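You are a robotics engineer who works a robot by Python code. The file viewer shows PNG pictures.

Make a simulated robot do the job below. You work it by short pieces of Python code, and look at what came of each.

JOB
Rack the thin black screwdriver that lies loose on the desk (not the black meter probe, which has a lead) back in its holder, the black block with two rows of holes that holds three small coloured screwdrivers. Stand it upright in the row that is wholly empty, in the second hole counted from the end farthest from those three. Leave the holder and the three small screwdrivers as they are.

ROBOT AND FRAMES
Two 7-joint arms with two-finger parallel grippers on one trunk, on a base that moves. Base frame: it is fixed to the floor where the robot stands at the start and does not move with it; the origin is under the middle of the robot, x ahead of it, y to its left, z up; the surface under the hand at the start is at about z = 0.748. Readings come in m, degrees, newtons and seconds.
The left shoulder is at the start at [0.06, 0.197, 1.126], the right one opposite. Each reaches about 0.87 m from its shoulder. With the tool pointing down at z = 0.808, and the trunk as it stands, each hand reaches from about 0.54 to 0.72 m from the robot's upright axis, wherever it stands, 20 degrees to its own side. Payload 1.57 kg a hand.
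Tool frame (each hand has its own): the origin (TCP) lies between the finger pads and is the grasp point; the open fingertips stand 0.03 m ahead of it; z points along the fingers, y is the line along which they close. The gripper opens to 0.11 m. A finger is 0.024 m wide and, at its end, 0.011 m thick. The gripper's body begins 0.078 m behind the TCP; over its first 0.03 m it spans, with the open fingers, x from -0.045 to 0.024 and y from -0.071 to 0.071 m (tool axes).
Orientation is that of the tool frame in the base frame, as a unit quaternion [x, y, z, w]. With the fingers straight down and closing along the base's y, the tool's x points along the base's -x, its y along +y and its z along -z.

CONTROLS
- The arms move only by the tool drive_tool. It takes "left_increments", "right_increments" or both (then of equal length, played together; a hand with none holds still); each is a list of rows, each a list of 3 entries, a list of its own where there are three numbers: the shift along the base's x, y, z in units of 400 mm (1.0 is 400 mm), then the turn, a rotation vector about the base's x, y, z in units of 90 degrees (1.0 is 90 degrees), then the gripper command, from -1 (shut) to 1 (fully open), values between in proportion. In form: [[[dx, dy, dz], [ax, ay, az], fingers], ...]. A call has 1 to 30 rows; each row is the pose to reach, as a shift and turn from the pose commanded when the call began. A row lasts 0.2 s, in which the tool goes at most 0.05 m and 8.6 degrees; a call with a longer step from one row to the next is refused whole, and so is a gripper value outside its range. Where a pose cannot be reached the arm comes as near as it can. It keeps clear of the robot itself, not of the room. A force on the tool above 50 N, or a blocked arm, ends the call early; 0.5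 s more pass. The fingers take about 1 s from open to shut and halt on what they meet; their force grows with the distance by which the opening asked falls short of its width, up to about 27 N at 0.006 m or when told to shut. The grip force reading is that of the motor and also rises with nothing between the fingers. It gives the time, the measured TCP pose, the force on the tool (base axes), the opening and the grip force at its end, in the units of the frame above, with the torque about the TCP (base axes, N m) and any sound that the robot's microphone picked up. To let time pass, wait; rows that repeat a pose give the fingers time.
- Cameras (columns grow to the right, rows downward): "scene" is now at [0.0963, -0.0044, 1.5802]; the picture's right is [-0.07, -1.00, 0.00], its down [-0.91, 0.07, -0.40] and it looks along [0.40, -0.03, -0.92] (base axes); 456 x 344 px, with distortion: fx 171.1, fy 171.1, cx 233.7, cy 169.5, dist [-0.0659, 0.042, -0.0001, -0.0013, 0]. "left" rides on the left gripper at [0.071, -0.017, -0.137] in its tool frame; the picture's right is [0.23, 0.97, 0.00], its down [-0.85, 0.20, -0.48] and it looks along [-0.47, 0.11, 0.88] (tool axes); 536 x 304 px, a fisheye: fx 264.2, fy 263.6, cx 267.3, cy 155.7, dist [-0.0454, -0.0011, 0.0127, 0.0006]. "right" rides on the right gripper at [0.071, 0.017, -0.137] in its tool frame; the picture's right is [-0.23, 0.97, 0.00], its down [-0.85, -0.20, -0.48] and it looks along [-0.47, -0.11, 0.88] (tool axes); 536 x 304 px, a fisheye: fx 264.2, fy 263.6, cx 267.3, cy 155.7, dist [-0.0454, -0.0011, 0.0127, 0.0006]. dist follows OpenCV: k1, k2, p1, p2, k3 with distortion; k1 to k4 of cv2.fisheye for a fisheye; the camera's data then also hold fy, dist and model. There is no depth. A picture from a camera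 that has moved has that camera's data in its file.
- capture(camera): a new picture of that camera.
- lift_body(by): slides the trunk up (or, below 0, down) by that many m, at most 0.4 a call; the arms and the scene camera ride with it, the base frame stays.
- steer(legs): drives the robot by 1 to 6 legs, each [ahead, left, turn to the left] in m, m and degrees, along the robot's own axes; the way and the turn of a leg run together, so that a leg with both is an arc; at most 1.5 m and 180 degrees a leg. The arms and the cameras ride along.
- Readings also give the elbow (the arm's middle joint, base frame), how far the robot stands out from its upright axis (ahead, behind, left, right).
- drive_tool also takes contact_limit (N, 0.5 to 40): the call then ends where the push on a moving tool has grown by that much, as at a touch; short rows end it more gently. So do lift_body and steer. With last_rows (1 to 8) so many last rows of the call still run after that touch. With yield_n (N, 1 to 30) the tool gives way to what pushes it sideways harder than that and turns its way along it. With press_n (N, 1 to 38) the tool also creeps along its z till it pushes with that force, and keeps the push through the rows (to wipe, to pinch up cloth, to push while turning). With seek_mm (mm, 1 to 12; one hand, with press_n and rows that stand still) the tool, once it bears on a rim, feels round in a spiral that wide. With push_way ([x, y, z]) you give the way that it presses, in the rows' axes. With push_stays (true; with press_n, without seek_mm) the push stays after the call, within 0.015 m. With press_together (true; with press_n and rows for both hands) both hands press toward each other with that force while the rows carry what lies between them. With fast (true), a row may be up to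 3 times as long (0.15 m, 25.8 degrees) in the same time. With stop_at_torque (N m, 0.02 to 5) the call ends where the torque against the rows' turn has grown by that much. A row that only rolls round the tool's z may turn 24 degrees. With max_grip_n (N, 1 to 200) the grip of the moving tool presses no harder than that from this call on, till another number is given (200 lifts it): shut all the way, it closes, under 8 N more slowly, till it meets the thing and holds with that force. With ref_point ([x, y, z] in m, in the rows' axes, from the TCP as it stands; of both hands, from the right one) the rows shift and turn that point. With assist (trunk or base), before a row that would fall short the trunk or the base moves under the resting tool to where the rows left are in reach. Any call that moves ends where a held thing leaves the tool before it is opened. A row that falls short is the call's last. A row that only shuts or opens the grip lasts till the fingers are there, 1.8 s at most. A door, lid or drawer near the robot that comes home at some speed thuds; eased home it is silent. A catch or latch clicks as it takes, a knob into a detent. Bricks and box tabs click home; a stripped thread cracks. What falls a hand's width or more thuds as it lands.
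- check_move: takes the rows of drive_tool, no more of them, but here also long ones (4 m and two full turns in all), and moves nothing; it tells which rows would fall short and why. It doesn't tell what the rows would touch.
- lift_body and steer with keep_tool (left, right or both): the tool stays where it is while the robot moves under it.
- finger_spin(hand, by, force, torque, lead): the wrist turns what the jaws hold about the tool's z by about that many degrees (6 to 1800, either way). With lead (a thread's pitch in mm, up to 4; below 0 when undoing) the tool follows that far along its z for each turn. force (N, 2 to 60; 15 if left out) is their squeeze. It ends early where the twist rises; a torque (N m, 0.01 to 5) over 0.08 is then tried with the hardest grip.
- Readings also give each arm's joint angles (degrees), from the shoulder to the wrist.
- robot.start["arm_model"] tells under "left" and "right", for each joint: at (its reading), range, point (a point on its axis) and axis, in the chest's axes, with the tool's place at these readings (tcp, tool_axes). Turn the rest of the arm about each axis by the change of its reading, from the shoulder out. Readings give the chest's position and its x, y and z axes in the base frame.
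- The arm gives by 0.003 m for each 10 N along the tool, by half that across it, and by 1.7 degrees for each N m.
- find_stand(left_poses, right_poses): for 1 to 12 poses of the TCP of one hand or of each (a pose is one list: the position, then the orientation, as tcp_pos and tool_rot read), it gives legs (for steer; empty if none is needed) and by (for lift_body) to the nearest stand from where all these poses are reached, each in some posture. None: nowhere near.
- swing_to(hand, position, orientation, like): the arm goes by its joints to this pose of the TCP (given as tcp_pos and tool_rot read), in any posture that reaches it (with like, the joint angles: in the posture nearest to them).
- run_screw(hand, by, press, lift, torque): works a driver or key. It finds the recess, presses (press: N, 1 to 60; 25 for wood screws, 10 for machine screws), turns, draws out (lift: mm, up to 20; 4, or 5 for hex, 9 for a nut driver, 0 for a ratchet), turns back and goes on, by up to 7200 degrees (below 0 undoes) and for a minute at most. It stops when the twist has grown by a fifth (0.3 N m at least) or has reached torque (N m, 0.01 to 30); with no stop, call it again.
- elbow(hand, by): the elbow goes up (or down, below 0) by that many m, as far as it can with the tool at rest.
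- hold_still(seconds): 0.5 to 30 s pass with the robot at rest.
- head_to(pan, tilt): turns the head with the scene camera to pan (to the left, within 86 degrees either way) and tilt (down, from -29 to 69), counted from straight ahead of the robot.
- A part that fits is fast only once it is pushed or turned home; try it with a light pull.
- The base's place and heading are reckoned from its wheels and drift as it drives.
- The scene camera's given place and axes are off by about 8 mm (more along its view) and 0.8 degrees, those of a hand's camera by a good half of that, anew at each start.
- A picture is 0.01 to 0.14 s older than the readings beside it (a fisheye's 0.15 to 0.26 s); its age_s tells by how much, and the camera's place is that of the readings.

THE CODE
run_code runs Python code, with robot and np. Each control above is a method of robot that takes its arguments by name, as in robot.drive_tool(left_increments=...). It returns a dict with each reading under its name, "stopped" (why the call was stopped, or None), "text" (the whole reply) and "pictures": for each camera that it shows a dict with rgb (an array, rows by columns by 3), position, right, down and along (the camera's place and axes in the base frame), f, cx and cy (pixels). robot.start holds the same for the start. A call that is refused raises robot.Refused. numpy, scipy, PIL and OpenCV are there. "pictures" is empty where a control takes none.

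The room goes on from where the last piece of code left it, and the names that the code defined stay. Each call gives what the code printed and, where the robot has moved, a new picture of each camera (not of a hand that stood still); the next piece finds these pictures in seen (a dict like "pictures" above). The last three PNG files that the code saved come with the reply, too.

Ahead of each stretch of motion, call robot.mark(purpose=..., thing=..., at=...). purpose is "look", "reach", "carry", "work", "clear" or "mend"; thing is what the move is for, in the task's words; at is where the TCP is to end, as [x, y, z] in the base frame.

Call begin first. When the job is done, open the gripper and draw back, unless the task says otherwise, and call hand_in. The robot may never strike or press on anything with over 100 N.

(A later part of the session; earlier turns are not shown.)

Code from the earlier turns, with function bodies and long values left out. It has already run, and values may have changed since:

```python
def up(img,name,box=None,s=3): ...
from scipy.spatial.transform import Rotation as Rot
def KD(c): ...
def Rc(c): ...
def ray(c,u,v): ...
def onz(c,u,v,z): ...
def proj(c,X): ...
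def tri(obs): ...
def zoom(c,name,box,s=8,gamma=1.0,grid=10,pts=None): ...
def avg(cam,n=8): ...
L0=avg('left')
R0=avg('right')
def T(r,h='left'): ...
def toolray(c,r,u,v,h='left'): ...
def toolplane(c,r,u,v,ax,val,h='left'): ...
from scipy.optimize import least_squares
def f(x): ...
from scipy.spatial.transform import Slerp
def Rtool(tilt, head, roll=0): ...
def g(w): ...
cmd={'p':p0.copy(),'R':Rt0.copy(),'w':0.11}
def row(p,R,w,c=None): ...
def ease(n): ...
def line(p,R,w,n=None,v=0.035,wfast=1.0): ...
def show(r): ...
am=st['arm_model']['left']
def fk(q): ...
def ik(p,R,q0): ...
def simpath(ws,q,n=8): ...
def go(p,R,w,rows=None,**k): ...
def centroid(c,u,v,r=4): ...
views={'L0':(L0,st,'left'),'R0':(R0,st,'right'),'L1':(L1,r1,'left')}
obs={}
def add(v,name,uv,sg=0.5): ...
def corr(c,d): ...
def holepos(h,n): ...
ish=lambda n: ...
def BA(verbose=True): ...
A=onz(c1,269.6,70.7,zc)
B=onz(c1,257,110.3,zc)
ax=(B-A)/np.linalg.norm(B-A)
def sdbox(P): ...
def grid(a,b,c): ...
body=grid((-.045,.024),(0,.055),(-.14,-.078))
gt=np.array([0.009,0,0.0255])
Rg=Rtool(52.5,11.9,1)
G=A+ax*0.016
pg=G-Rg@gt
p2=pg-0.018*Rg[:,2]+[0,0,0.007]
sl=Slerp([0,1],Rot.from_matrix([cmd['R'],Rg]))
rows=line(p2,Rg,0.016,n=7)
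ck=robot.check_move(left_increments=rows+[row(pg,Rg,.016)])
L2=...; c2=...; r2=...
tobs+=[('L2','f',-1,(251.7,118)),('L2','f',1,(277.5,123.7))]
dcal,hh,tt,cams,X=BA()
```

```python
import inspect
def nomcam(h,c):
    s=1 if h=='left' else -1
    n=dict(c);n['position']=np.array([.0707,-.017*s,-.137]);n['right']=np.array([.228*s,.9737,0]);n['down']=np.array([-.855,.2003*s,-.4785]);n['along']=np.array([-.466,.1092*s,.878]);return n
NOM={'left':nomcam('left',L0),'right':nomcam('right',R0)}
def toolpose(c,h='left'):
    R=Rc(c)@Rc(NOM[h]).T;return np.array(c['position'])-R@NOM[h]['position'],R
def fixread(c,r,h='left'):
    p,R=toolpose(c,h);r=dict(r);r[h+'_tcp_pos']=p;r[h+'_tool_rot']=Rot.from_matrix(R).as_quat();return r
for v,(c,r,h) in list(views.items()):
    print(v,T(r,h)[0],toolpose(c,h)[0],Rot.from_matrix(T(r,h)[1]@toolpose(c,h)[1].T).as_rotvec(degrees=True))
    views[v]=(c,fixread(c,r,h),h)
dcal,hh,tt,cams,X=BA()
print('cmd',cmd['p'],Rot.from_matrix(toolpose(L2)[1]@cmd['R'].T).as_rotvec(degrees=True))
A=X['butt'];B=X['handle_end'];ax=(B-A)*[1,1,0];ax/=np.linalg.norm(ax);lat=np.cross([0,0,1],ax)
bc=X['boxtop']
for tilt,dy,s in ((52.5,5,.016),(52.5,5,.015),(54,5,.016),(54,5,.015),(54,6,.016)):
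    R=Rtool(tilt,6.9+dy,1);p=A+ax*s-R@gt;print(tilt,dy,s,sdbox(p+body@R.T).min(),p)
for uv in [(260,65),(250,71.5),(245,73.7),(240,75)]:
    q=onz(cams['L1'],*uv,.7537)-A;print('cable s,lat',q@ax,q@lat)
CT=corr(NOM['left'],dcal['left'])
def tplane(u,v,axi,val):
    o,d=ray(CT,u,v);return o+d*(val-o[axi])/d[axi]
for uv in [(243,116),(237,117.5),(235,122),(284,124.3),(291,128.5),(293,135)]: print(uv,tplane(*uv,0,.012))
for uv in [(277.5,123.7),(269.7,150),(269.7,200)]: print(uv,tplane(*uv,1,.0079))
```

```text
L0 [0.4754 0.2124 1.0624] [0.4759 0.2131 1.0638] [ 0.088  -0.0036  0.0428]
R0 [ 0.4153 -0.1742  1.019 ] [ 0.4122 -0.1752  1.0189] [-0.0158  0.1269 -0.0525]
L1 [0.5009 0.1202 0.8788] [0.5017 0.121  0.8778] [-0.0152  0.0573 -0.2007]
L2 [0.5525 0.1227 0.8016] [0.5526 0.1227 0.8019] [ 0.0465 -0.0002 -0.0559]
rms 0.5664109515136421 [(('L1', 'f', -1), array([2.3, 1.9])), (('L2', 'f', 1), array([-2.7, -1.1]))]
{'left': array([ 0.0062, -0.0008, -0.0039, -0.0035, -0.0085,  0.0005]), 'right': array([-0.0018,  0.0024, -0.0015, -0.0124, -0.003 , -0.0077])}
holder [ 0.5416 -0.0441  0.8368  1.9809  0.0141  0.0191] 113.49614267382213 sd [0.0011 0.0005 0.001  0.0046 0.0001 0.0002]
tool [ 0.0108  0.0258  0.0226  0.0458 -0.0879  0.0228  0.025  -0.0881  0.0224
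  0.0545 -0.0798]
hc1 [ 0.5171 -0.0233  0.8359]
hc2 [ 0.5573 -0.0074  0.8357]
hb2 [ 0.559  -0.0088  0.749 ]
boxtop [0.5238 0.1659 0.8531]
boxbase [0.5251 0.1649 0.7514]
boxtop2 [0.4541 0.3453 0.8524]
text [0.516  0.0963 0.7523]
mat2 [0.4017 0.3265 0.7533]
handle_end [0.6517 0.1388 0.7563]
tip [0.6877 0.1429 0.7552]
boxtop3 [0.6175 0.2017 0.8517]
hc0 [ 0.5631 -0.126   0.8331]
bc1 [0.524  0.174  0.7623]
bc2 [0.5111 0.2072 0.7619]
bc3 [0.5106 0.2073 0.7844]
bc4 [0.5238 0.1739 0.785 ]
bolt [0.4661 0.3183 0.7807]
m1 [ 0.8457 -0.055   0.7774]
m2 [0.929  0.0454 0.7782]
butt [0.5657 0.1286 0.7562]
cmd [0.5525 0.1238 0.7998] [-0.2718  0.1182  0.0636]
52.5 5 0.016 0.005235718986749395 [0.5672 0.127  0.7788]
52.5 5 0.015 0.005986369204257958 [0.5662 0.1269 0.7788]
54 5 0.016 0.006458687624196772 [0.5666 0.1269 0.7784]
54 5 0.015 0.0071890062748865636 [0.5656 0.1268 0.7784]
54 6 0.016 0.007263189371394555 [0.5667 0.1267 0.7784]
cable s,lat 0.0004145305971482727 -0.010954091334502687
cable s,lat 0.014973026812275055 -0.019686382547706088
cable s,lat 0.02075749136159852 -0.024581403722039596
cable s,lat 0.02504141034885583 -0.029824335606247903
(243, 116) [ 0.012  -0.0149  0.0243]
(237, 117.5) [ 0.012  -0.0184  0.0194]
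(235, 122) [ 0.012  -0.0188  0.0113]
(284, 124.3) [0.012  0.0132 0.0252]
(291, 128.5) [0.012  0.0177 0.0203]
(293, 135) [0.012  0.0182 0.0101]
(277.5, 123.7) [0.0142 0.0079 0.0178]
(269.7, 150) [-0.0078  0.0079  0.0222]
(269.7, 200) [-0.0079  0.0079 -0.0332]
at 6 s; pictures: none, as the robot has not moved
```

```python
off=toolpose(L2)[0]-cmd['p']
Rg=Rtool(54,12.2,1);G=A+ax*0.016+lat*0.0008;pg=G-Rg@gt
print(sdbox(pg+body@Rg.T-[0,0,.002]).min(),pg)
pc=pg-off
a=pc+[0,0,.003]
pts=[cmd['p']+s*(a-cmd['p']) for s in np.linspace(0,1,7)[1:]]+[pc+[0,0,d] for d in (.0015,.0005,-.0005,-.0013,-.002,-.0027,-.0034,-.004,-.0046)]
rows=[row(p,Rot.from_rotvec(min(1,(i+1)/5)*Rot.from_matrix(Rg@cmd['R'].T).as_rotvec()).as_matrix()@cmd['R'],.016) for i,p in enumerate(pts)]
robot.mark(purpose='reach',thing='thin black screwdriver',at=[float(x) for x in pg])
r3=go(pts[-1],Rg,.016,rows,contact_limit=2.0)
print(r3['text'])
L3=avg('left');R3=avg('right',4);print(toolpose(L3)[0])
zoom(L3,'a.png',(215,85,325,175),12,0.55,10,proj(corr(L3,dcal['left']),[A,B,X['tip'],G]))
zoom(R3,'b.png',(380,0,536,190),6,0.6,20)
```

```text
0.005318346076819036 [0.5666 0.1276 0.7784]
stopped stopped in row 10 (left hand): the force on the tool changed by as much as was asked; the commanded pose now lies on the row's line, as far along as the tool got
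time_s 8.5
left_tcp_pos [0.5661, 0.1266, 0.7792]
left_tool_rot [-0.091, 0.887, 0.053, 0.45]
left_force [-0.3, -1.0, 1.7]
left_torque [-0.01, -0.07, -0.02]
left_gripper_width 0.0157
left_grip_force 0.1
left_joint angles [5.2, 68.8, 25.1, 115.9, -150.5, 65.9, 155.6]
left_elbow [0.3585, 0.2109, 1.208]
chest position [0.0024, 0.0005, 1.1254]
robot x, y, heading [-0.0011, -0.0003, 0.2]
time_s: 8.5
left_tcp_pos: [0.5661, 0.1266, 0.7792]
left_tool_rot: [-0.091, 0.887, 0.053, 0.45]
left_force: [-0.3, -1.0, 1.7]
left_torque: [-0.01, -0.07, -0.02]
left_gripper_width: 0.0157
left_grip_force: 0.1
left_joint angles: [5.2, 68.8, 25.1, 115.9, -150.5, 65.9, 155.6]
left_elbow: [0.3585, 0.2109, 1.208]
right_tcp_pos: [0.4152, -0.1746, 1.019]
right_tool_rot: [0.001, 1.0, 0.0, -0.001]
right_force: [-0.1, 0.1, 0.3]
right_torque: [0.02, -0.05, 0.04]
right_gripper_width: 0.1102
right_grip_force: 0.0
right_joint angles: [-2.4, 9.9, 1.4, 118.4, -0.3, 51.7, 3.9]
right_elbow: [0.1481, -0.1942, 1.4294]
left joints allow a turn about the tool's z of: [110.0, -50.0]
trunk travel left (down, up): [-0.622, 0.368]
robot x, y, heading: [-0.0011, -0.0003, 0.2]
stands out: [0.6, 0.312, 0.302, 0.297]
chest position: [0.0024, 0.0005, 1.1254]
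chest axes: [[1.0, 0.0, -0.002], [0.0, 1.0, 0.0002], [0.002, -0.0002, 1.0]]
head pan, tilt: [-4.2, 66.2]
stopped in row 10 (left hand): the force on the tool changed by as much as was asked; the commanded pose now lies on the row's line, as far along as the tool got
[0.5659 0.1283 0.7797]
at 8 s; pictures: scene, left, a.png, b.png
```

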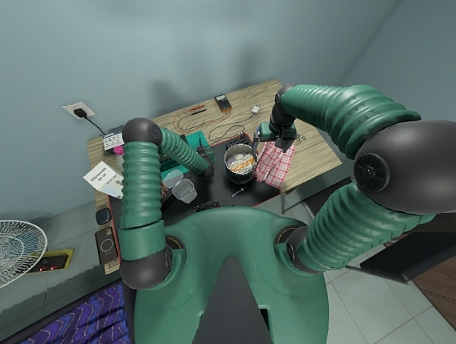

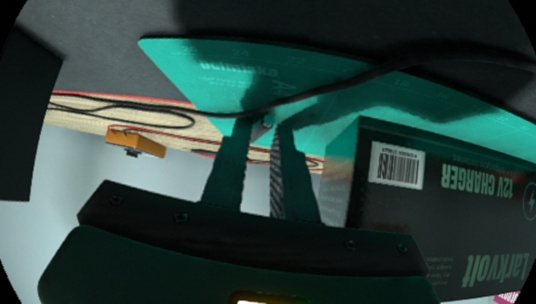

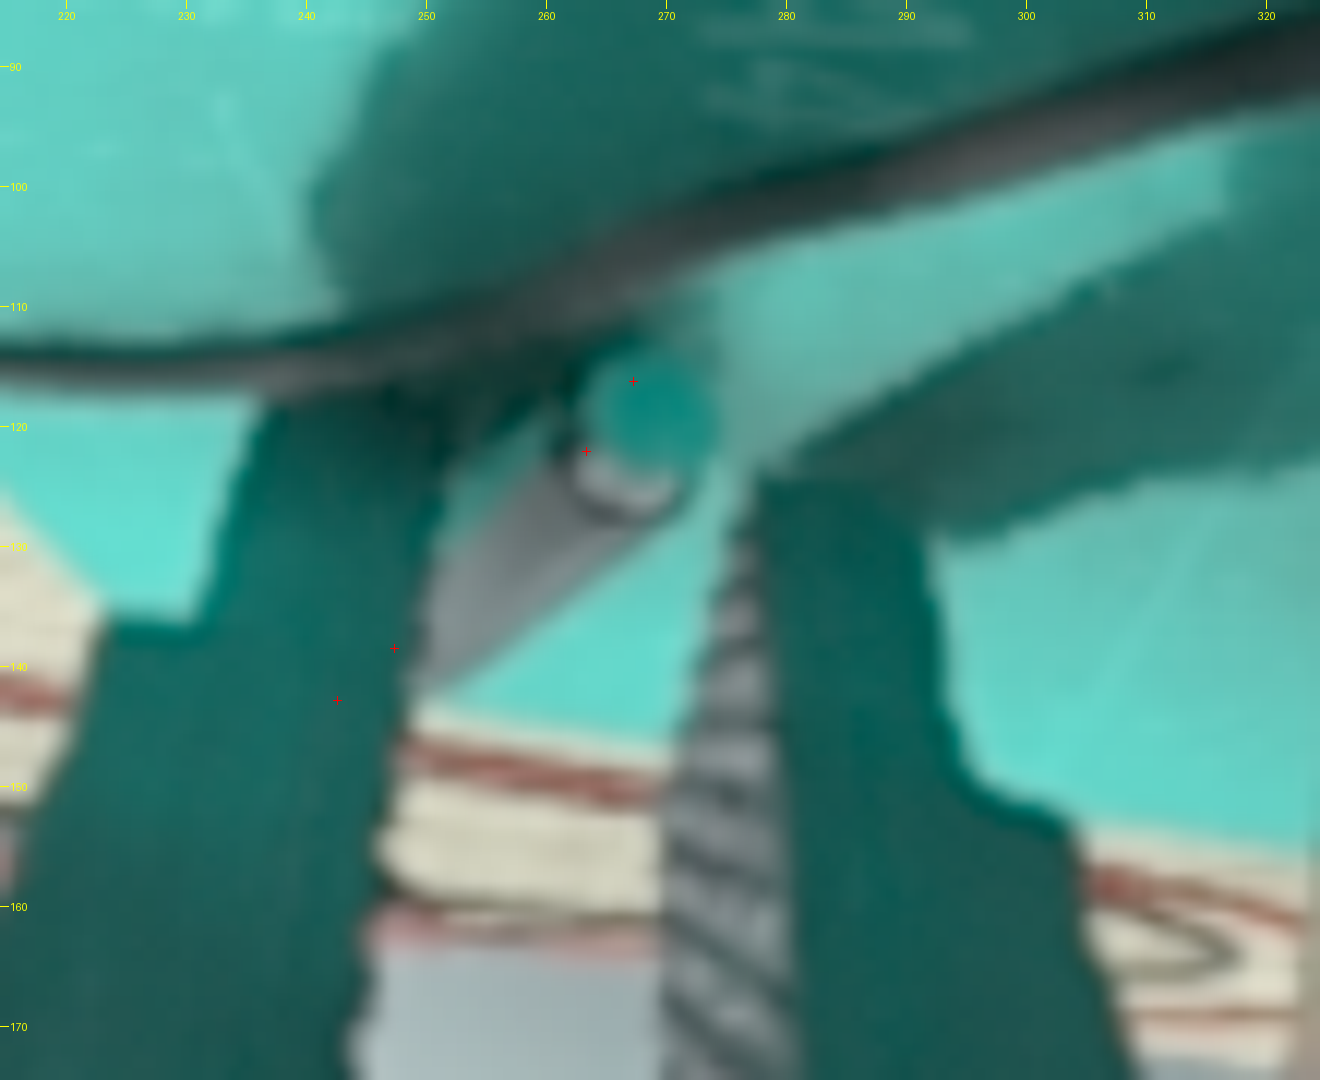

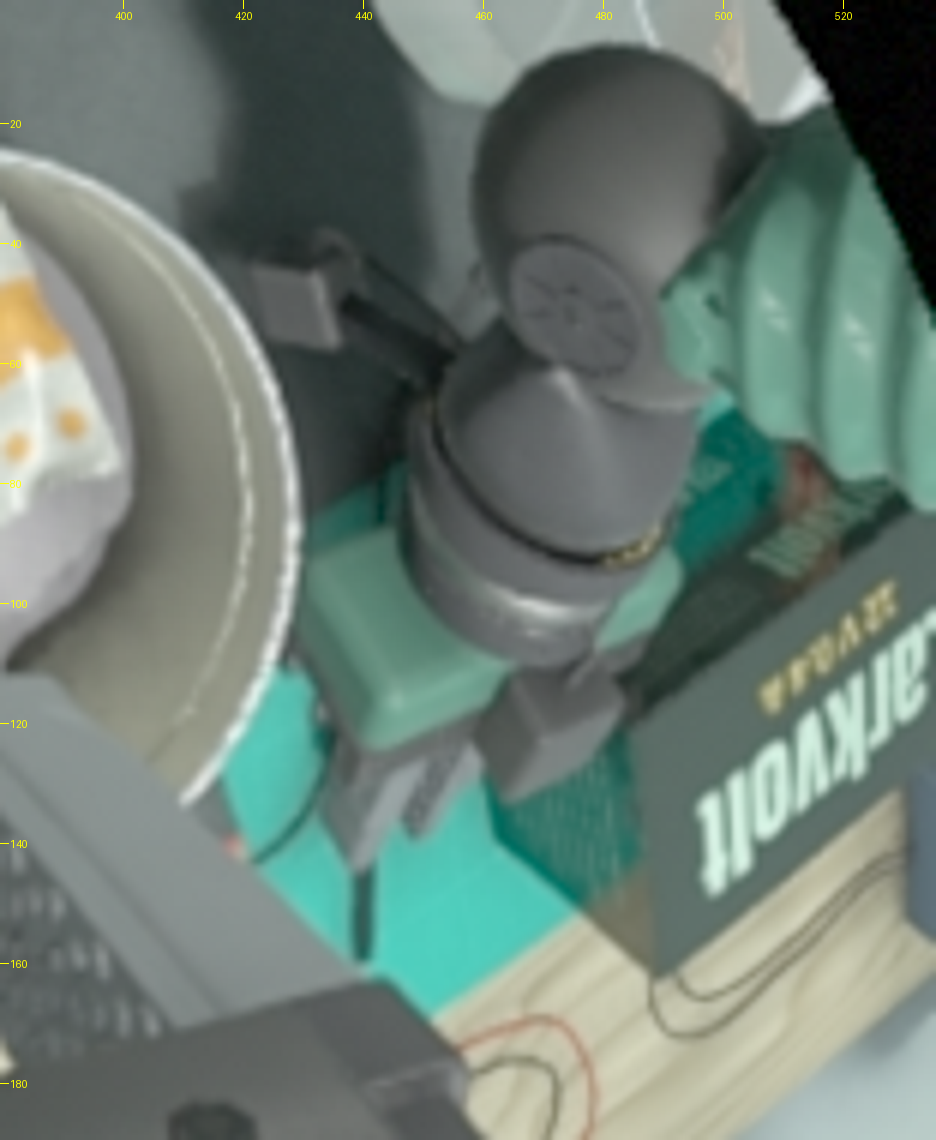

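```python
cmd['p']=(T(r3)[0]+toolpose(L3)[0])/2;cmd['R']=Rg.copy()
robot.mark(purpose='reach',thing='thin black screwdriver',at=[float(x) for x in cmd['p']])
p=cmd['p']+[0,0,.0002]
r4=go(p,Rg,0,[row(p,Rg,0)]*4,max_grip_n=22)
L4=avg('left');R4=avg('right',4);print(toolpose(L4)[0])
zoom(L4,'a.png',(215,85,325,175),12,0.55,10)
zoom(R4,'b.png',(380,60,536,190),7,0.6,20)
```

```text
stopped None
time_s 9.6
left_tcp_pos [0.5675, 0.1293, 0.7798]
left_tool_rot [-0.091, 0.887, 0.054, 0.45]
left_force [0.7, -0.2, -0.3]
left_torque [0.01, 0.02, -0.01]
left_gripper_width 0.0082
left_grip_force 20.7
left_joint angles [5.4, 68.6, 25.2, 115.9, -150.4, 65.6, 155.4]
left_elbow [0.3615, 0.21, 1.212]
chest position [0.0028, 0.0005, 1.1254]
robot x, y, heading [-0.0011, -0.0003, 0.2]
[0.5674 0.1288 0.7791]
at 10 s; pictures: scene, left, a.png, b.png
```

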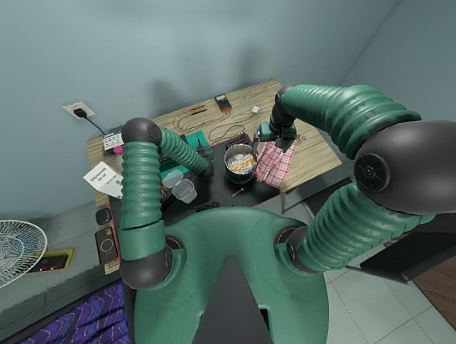

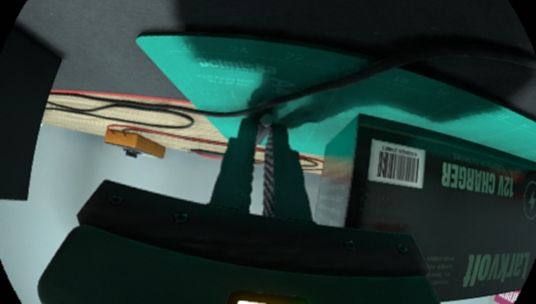

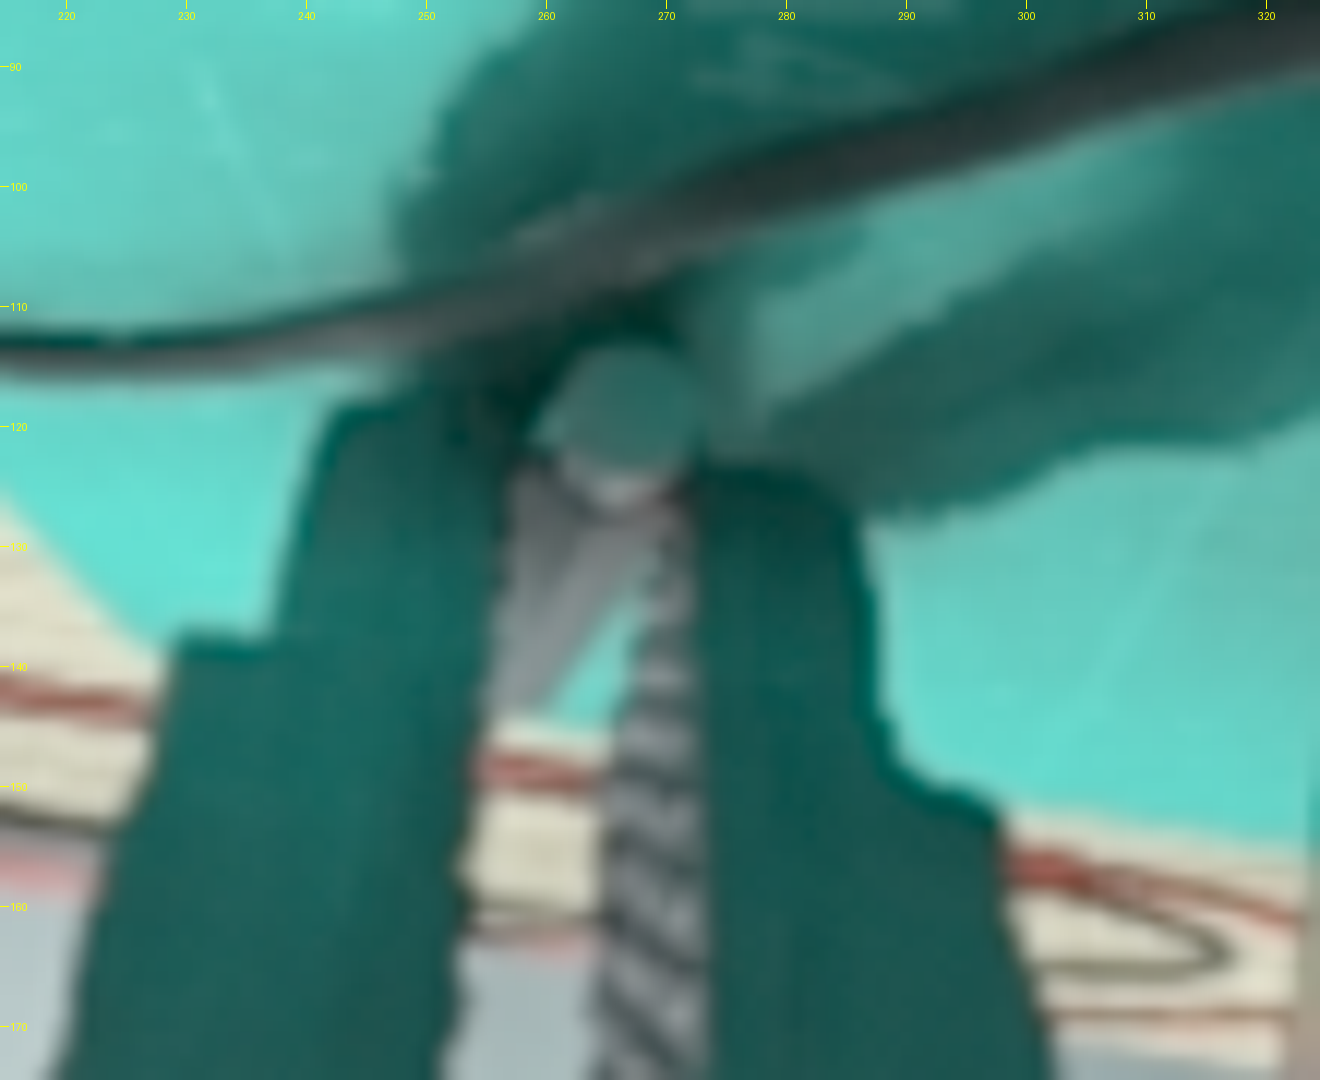

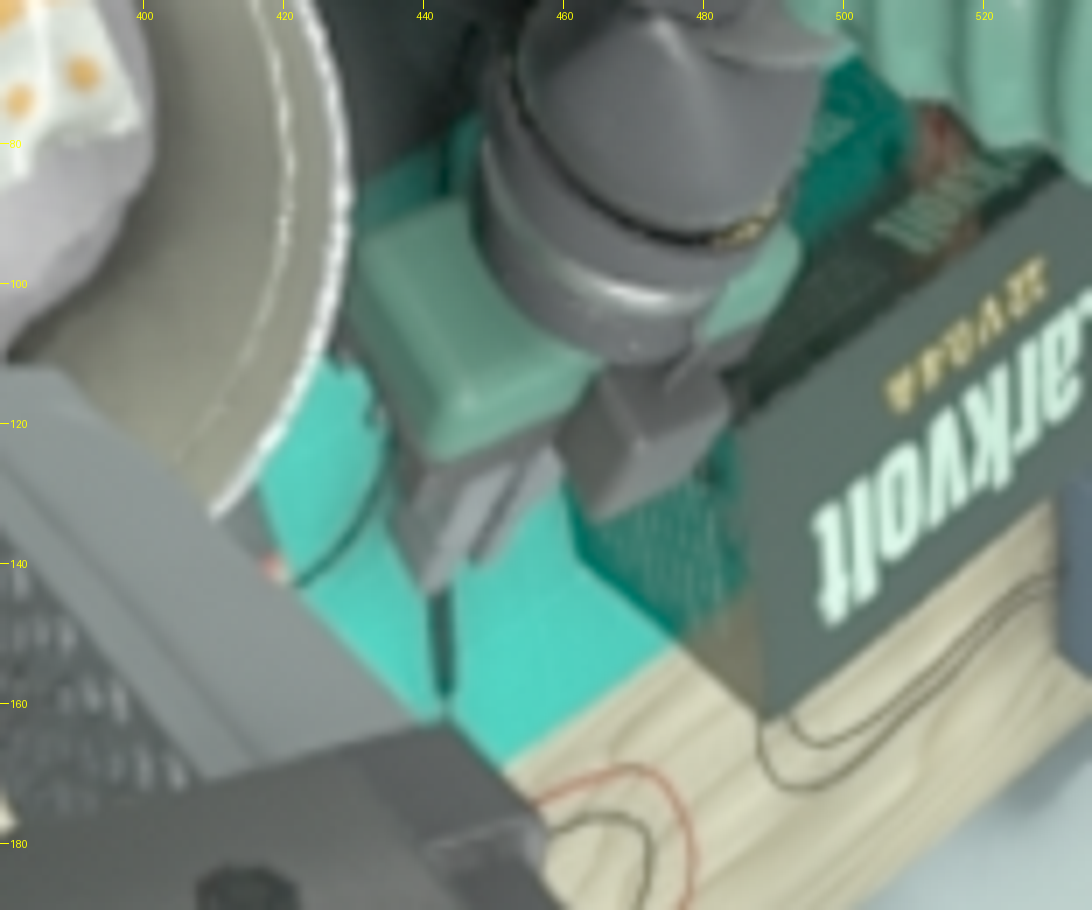

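```python
print('yellow top',tri([(cams['L1'],40.5,141),(cams['L0'],73,118.5)]))
H=hh[:3].copy()
Rp=Rtool(-36,75)
pfin=H+[0,0,.037]-Rp@gt
p5=cmd['p']+[-0.018,-0.008,0.05]
print([round(sdbox(cmd['p']+s*(p5-cmd['p'])+body@Rg.T).min(),4) for s in np.linspace(0,1,6)])
robot.mark(purpose='carry',thing='thin black screwdriver',at=[float(x) for x in pfin])
r5=go(p5,Rg,0,line(p5,Rg,0,n=5))
L5=avg('left');R5=avg('right',6)
zoom(L5,'a.png',(215,85,325,175),12,0.55,10)
zoom(R5,'b.png',(400,60,536,190),9,0.5,10)
```

```text
yellow top (array([ 0.5729, -0.0758,  0.8928]), [0.0008510700145192708, 0.0008510700145191318])
[np.float64(0.0077), np.float64(0.0167), np.float64(0.0257), np.float64(0.0347), np.float64(0.0437), np.float64(0.0527)]
stopped None
time_s 10.9
left_tcp_pos [0.5494, 0.1213, 0.8297]
left_tool_rot [-0.09, 0.887, 0.053, 0.45]
left_force [0.1, 0.5, -0.8]
left_torque [-0.02, 0.05, -0.01]
left_gripper_width 0.0082
left_grip_force 20.4
left_joint angles [6.1, 59.8, 28.8, 124.3, -145.5, 66.3, 154.5]
left_elbow [0.3408, 0.2106, 1.2566]
chest position [0.0025, 0.0005, 1.1254]
robot x, y, heading [-0.0011, -0.0003, 0.2]
at 11 s; pictures: scene, left, a.png, b.png
```

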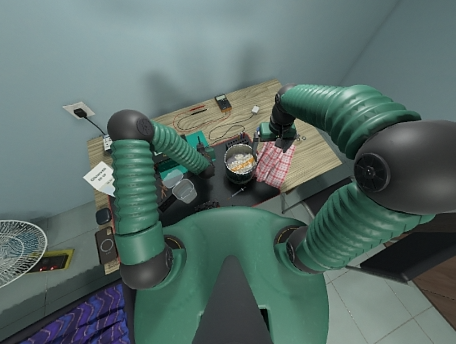

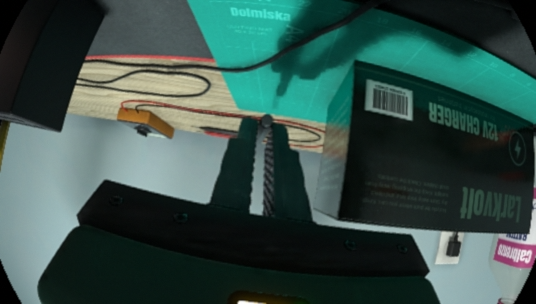

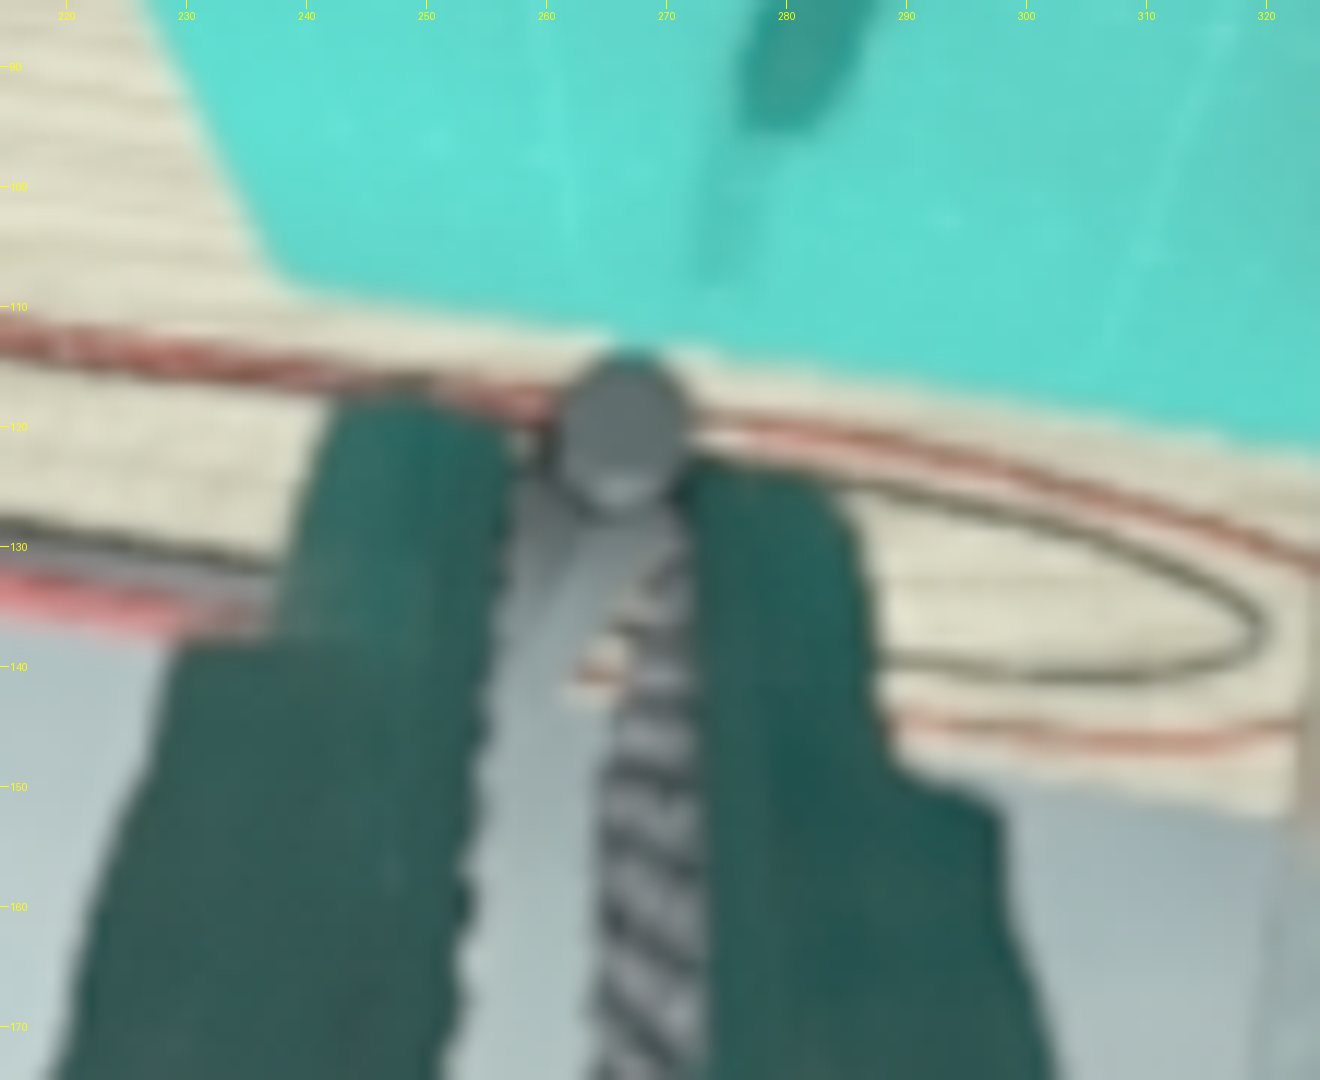

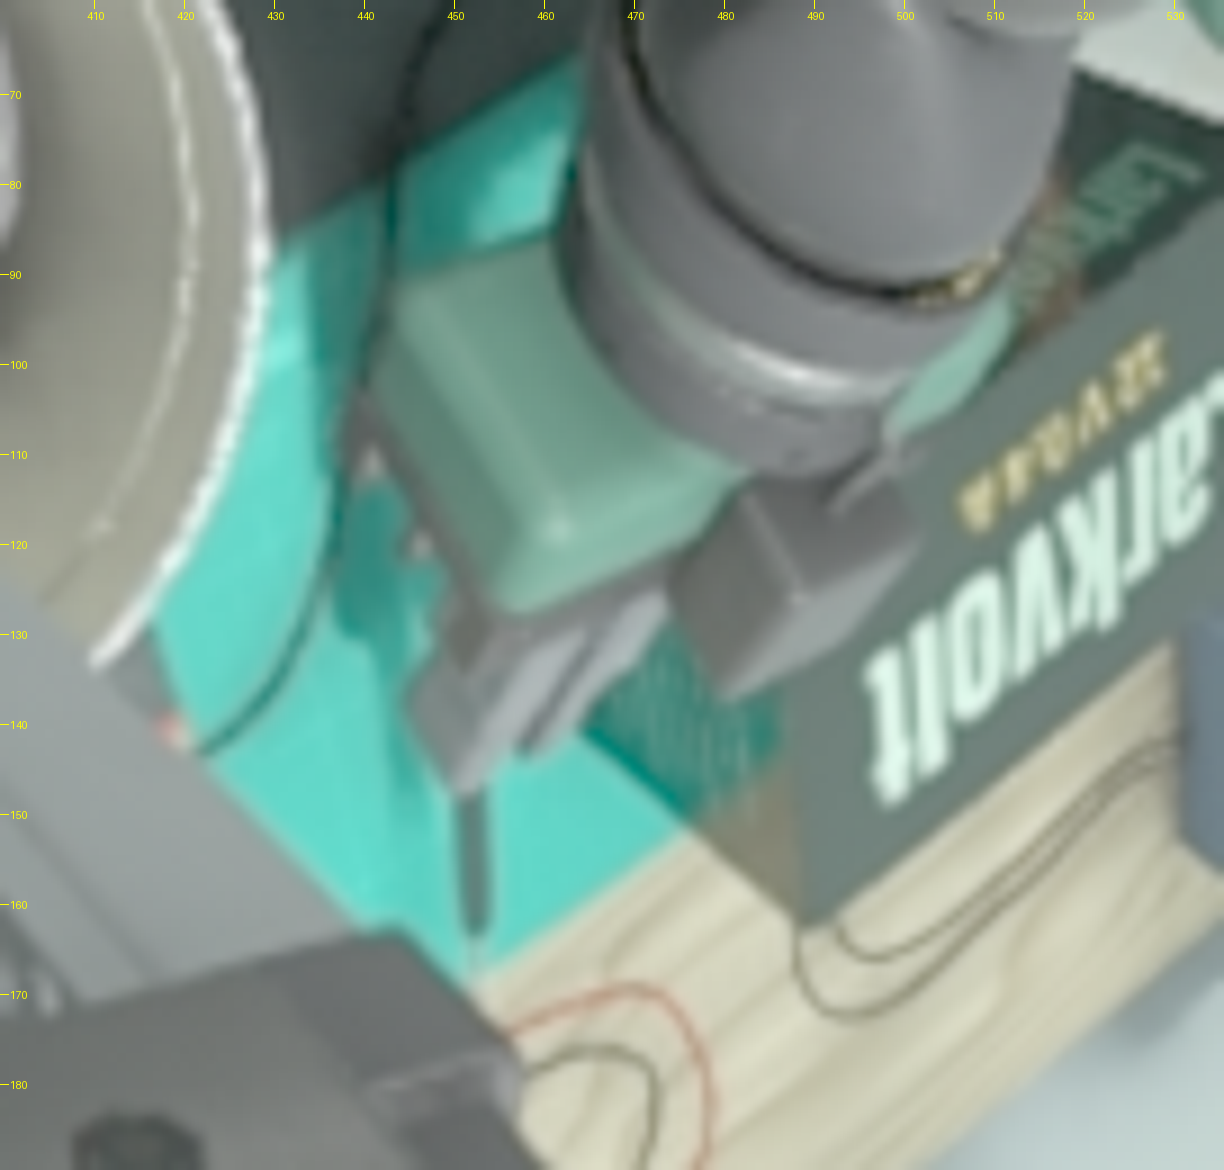

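```python
cR=cams['R0']
e4=onz(cR,443.3,158.8,.7562);print(e4,proj(cR,e4+[-0.018,-0.008,0.05]),'seen 452.2,163.5', onz(cR,439.5,159.3,.7562))
p4,Rt4=toolpose(L4);print('handle end in tool',Rt4.T@(e4-p4),'butt',Rt4.T@(A-p4))
print(proj(CT,[Rt4.T@(e4-p4),Rt4.T@(A-p4)]))
from scipy.interpolate import PchipInterpolator
G5=cmd['p']+Rg@gt
hd=80
hv=np.array([np.cos(np.radians(hd)),np.sin(np.radians(hd)),0])
tipd=Rg.T@np.array([np.cos(np.radians(12.2)),np.sin(np.radians(12.2)),0])
def camat(p,R):
    c=dict(CT);c['position']=p+R@CT['position']
    for k in('right','down','along'): c[k]=R@CT[k]
    return c
Rp=Rtool(-36,hd)
Gl=np.array([H[0]+0.022,H[1]+0.018,H[2]+0.106+0.022])
allh=[holepos(hh,a+str(i)) for a in 'ab' for i in range(7)]+[X['hc0'],X['hc1'],X['hc2']]
zoom(L5,'a.png',(170,80,330,230),6,0.55,10,proj(camat(Gl-Rp@gt,Rp),allh))
zoom(L5,'b.png',(170,80,330,230),6,0.55,10,proj(camat(H+[0,0,.118]-Rp@gt,Rp),allh))
R2_=Rtool(-36,130)
zoom(L5,'c.png',(170,80,330,230),6,0.55,10,proj(camat(H+[0,0,.118]-R2_@gt,R2_),allh))
```

```text
[0.6519 0.1494 0.7562] [[453.5959 164.6074]] seen 452.2,163.5 [0.6506 0.1384 0.7562]
handle end in tool [-0.0328  0.0023  0.0837] butt [ 0.0195 -0.0002  0.0122]
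[[257.7461 141.5642]
 [267.0022 116.5652]]
at 11 s; pictures: a.png, b.png, c.png
```

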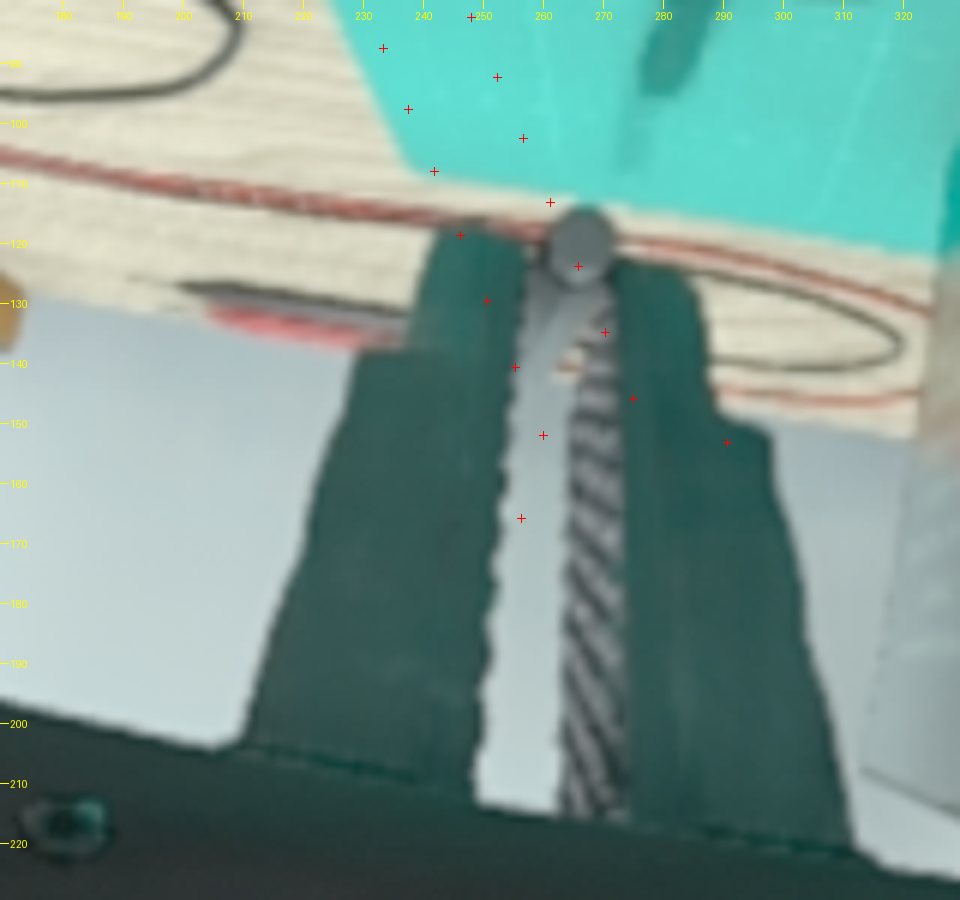

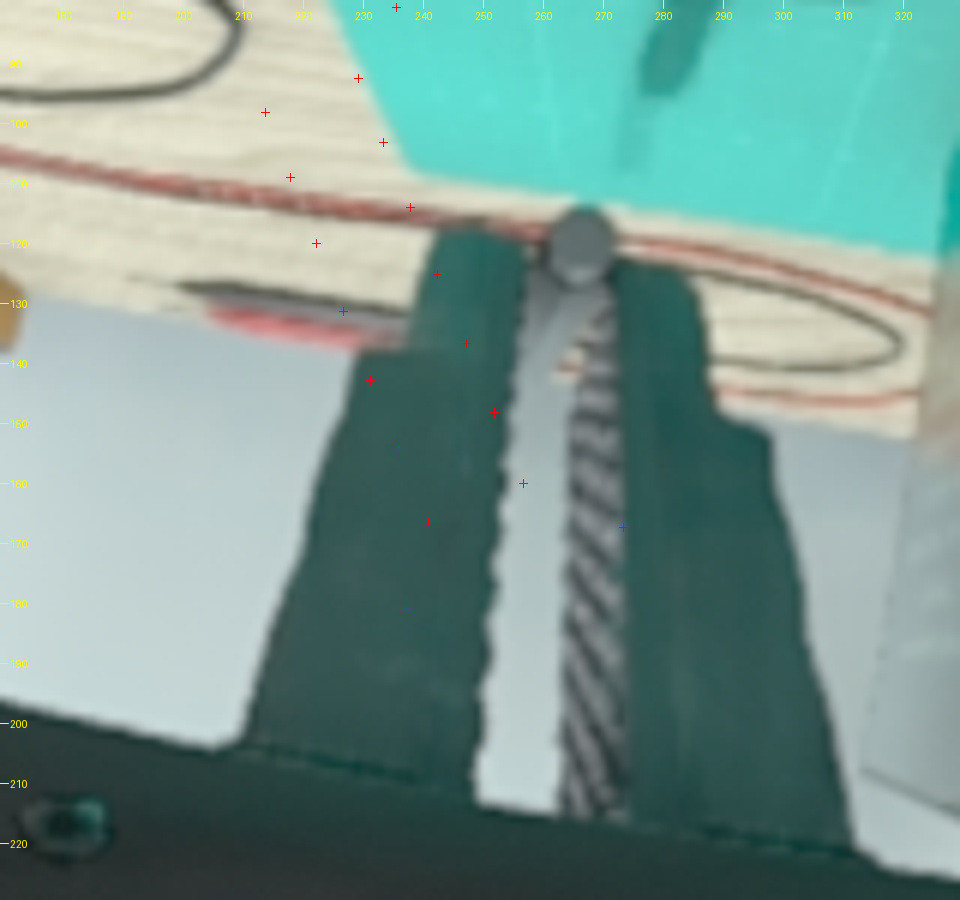

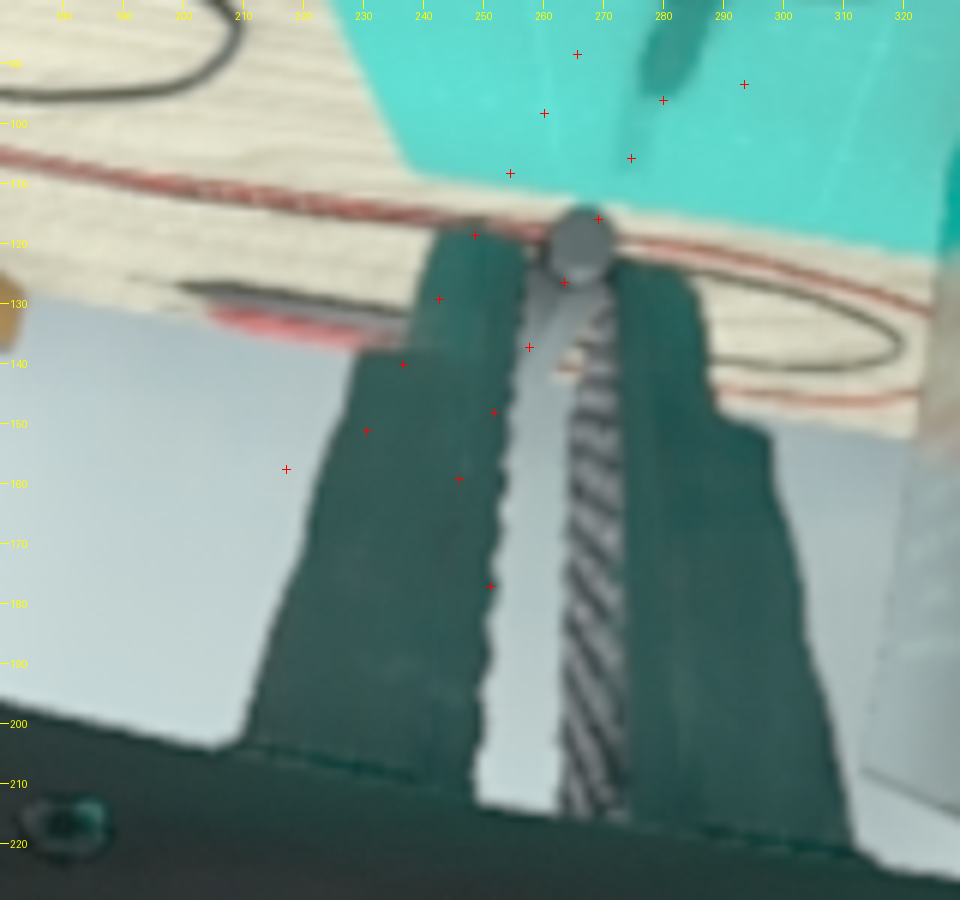

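```python
pts=[]
for y in (0.06,0.04,0.02,0.0,-0.044):
    pts+=[[0.54,y,z] for z in (0.86,0.896,0.93,0.965)]
zoom(R5,'a.png',(330,80,536,260),6,0.6,20,proj(cR,pts))
hd=100
keys=np.array([[*G5,54,12.2,1],[.566,.115,.88,36,14,.5],[.558,.085,.945,0,40,0],[.548,.052,.968,-28,80,0],[.543,.035,.968,-36,hd,0]])
tk=[0,.22,.52,.82,1]
sp=PchipInterpolator(tk,keys)
def pose_k(t):
    k=sp(t);R=Rtool(*k[3:]);return k[:3]-R@gt,R
ts=np.linspace(0,1,400);PP=[pose_k(t) for t in ts]
cost=np.r_[0,np.cumsum([np.hypot(np.linalg.norm(b[0]-a[0])/.04,np.degrees(Rot.from_matrix(b[1]@a[1].T).magnitude())/7.5) for a,b in zip(PP[:-1],PP[1:])])]
n=int(np.ceil(cost[-1]*1.25));print(n)
path=[pose_k(np.interp(s*cost[-1],cost,ts)) for s in ease(n)]
rows=[row(p,R,0) for p,R in path]
print(robot.check_move(left_increments=rows)['text'])
full=np.r_[grid((-.045,.024),(-.055,.055),(-.14,-.078))[::7],grid((.05,.095),(-.035,.01),(-.17,-.125))[::17],grid((-.012,.012),(-.02,.02),(-.078,.03))[::17],gt+np.linspace(0,.107,12)[:,None]*tipd]
def sdtin(P):
    d=np.c_[np.hypot(P[:,0]-.43,P[:,1]+.069)-.075,P[:,2]-.91];return np.linalg.norm(np.maximum(d,0),axis=1)+np.minimum(d.max(1),0)
def ik2(p,R,q0):
    def f(q):
        a,b,pp=fk(q);return np.r_[(a-p)*1000,Rot.from_matrix(b@R.T).as_rotvec(degrees=True)*3,(q-q0)*0.01,(pp[3][1]-.215)*30]
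    return least_squares(f,q0,bounds=np.array(am['range']).T).x
q=np.array(r5['left_joint angles'])
for p,R in path:
    q=ik2(p,R,q);W=p+full@R.T
    print(p,'tip',W[-1],round(sdbox(W).min(),3),round(sdtin(W).min(),3),q.round(0))
```

```text
24
every row is in reach
[0.5498 0.1191 0.8425] tip [0.6683 0.1453 0.8155] 0.031 0.033 [   7.   57.   31.  124. -142.   62.  151.]
[0.5518 0.1184 0.8571] tip [0.6688 0.1446 0.8241] 0.033 0.038 [   8.   52.   31.  124. -137.   56.  148.]
[0.5539 0.1171 0.8728] tip [0.6685 0.1435 0.8326] 0.038 0.044 [   8.   48.   32.  123. -130.   50.  143.]
[0.5561 0.1153 0.8888] tip [0.6674 0.1421 0.8402] 0.042 0.043 [   9.   44.   33.  121. -120.   43.  135.]
[0.5583 0.1132 0.9043] tip [0.665  0.1401 0.8464] 0.05 0.055 [  10.   40.   33.  118. -106.   37.  122.]
[0.5604 0.1105 0.9182] tip [0.6608 0.1387 0.8505] 0.059 0.075 [ 10.  38.  34. 114. -88.  35. 106.]
[0.5619 0.1072 0.9302] tip [0.6546 0.1381 0.8532] 0.069 0.096 [ 10.  38.  35. 108. -71.  37.  91.]
[0.5632 0.1037 0.9408] tip [0.6468 0.1374 0.8551] 0.071 0.117 [ 10.  39.  35. 102. -57.  41.  81.]
[0.5641 0.1002 0.9501] tip [0.6376 0.1361 0.8565] 0.069 0.128 [ 10.  40.  35.  96. -47.  47.  74.]
[0.5647 0.0969 0.9583] tip [0.6274 0.1338 0.8575] 0.068 0.128 [ 10.  42.  35.  90. -39.  53.  71.]
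[0.565  0.0937 0.9653] tip [0.6166 0.1302 0.8582] 0.067 0.127 [  9.  44.  35.  84. -32.  59.  69.]
[0.5649 0.0906 0.9708] tip [0.6055 0.1251 0.8584] 0.068 0.124 [  9.  45.  33.  79. -26.  64.  68.]
[0.5643 0.0878 0.9751] tip [0.5947 0.1188 0.8586] 0.07 0.122 [  8.  47.  31.  75. -19.  67.  69.]
[0.5633 0.0852 0.9788] tip [0.5845 0.1117 0.8592] 0.073 0.119 [  8.  47.  29.  72. -13.  69.  69.]
[0.5617 0.0828 0.9818] tip [0.5753 0.1038 0.86  ] 0.077 0.115 [ 8. 47. 25. 71. -6. 70. 70.]
[0.5597 0.0803 0.9841] tip [0.5673 0.0951 0.8609] 0.082 0.111 [ 7. 47. 22. 72.  2. 70. 71.]
[0.5574 0.0778 0.9857] tip [0.5606 0.086  0.8617] 0.088 0.107 [ 7. 45. 18. 74.  9. 68. 71.]
[0.5547 0.0751 0.9865] tip [0.5552 0.0768 0.8622] 0.095 0.103 [ 7. 44. 15. 77. 16. 66. 72.]
[0.5519 0.0721 0.9864] tip [0.5511 0.0679 0.8621] 0.102 0.099 [ 6. 42. 12. 81. 22. 64. 72.]
[0.549  0.0688 0.9856] tip [0.548  0.0594 0.8616] 0.11 0.095 [ 6. 40. 10. 85. 27. 61. 72.]
[0.5461 0.0656 0.9848] tip [0.5459 0.0516 0.8612] 0.117 0.09 [ 6. 39.  9. 89. 32. 57. 71.]
[0.5435 0.0625 0.9842] tip [0.5445 0.0449 0.8611] 0.123 0.085 [ 6. 37.  8. 92. 36. 54. 71.]
[0.5411 0.0596 0.9837] tip [0.5436 0.0393 0.861 ] 0.128 0.082 [ 6. 36.  8. 96. 40. 51. 71.]
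[0.5391 0.0569 0.9833] tip [0.543 0.035 0.861] 0.133 0.079 [ 6. 34.  8. 99. 43. 49. 71.]
at 11 s; pictures: scene, a.png
```

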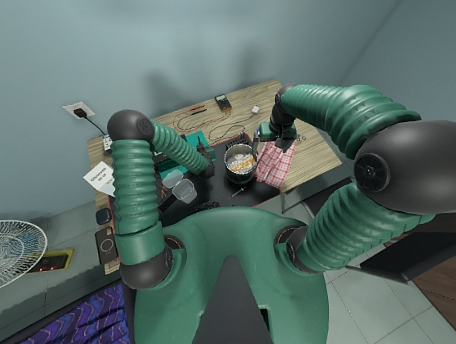

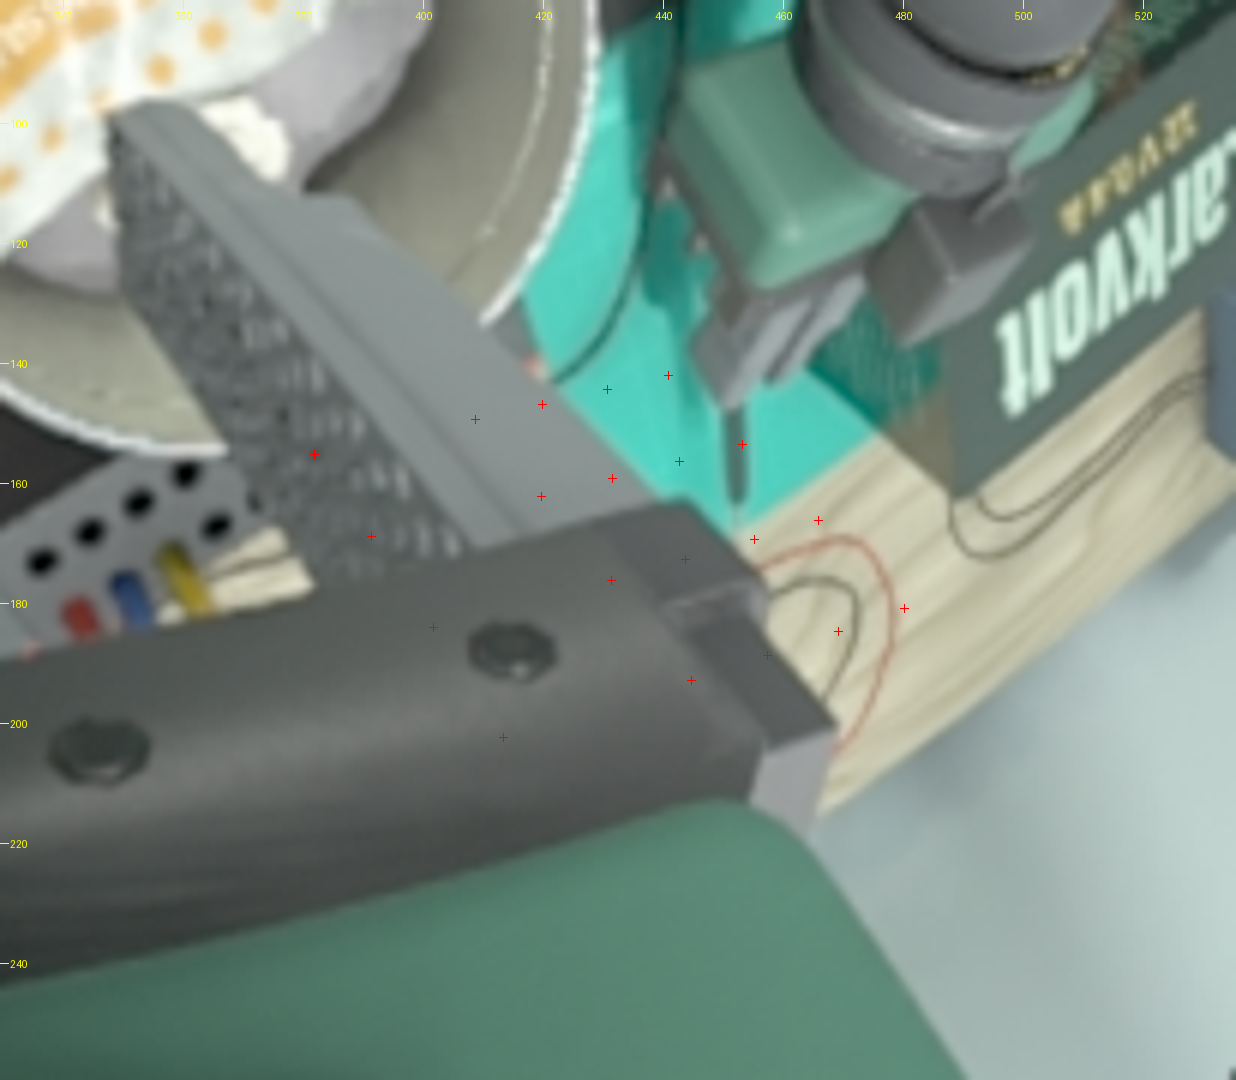

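```python
hd=102
keys=np.array([[*G5,54,12.2,1],[.564,.116,.88,36,14,.5],[.557,.092,.945,0,40,0],[.547,.063,.966,-28,81,0],[.542,.048,.968,-36,hd,0]])
sp=PchipInterpolator(tk,keys)
PP=[pose_k(t) for t in ts]
cost=np.r_[0,np.cumsum([np.hypot(np.linalg.norm(b[0]-a[0])/.04,np.degrees(Rot.from_matrix(b[1]@a[1].T).magnitude())/7.5) for a,b in zip(PP[:-1],PP[1:])])]
n=int(np.ceil(cost[-1]*1.25))
path=[pose_k(np.interp(s*cost[-1],cost,ts)) for s in ease(n)]
rows=[row(p,R,0) for p,R in path]
print(n,min(sdbox(p+full@R.T).min() for p,R in path),min(sdtin(p+full@R.T).min() for p,R in path))
Rp=Rtool(-36,hd);pfin=H+[0,0,.04]-Rp@gt
robot.mark(purpose='carry',thing='thin black screwdriver',at=[float(x) for x in pfin])
r6=go(*path[-1],0,rows)
L6=avg('left',12);R6=avg('right',12);S6=avg('scene',8)
p6,Rt6=toolpose(L6);print(p6,cmd['p'])
sd=p6+(gt+np.array([-.017,0,.07,.106])[:,None]*tipd)@Rt6.T
zoom(L6,'a.png',(190,0,350,175),8,0.55,10,proj(corr(L6,dcal['left']),np.r_[allh,sd]))
zoom(R6,'b.png',(400,110,536,220),10,0.55,10,proj(corr(R6,dcal['right']),sd))
zoom(S6,'c.png',(170,80,280,170),12,0.6,10)
```

```text
24 0.031129587126796893 0.032686865941688265
stopped None
time_s 16.3
left_tcp_pos [0.5386, 0.0711, 0.9839]
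left_tool_rot [0.74, -0.599, 0.24, 0.192]
left_force [0.2, 0.8, 0.1]
left_torque [0.0, 0.02, 0.02]
left_gripper_width 0.0082
left_grip_force 20.0
left_joint angles [41.8, 46.7, 56.1, 101.1, -3.9, 38.8, 105.5]
left_elbow [0.258, 0.3369, 1.326]
chest position [0.0031, 0.0004, 1.125]
robot x, y, heading [-0.0011, -0.0003, 0.2]
[0.5382 0.0703 0.9832] [0.5374 0.0698 0.9833]
at 16 s; pictures: scene, left, a.png, b.png, c.png
```

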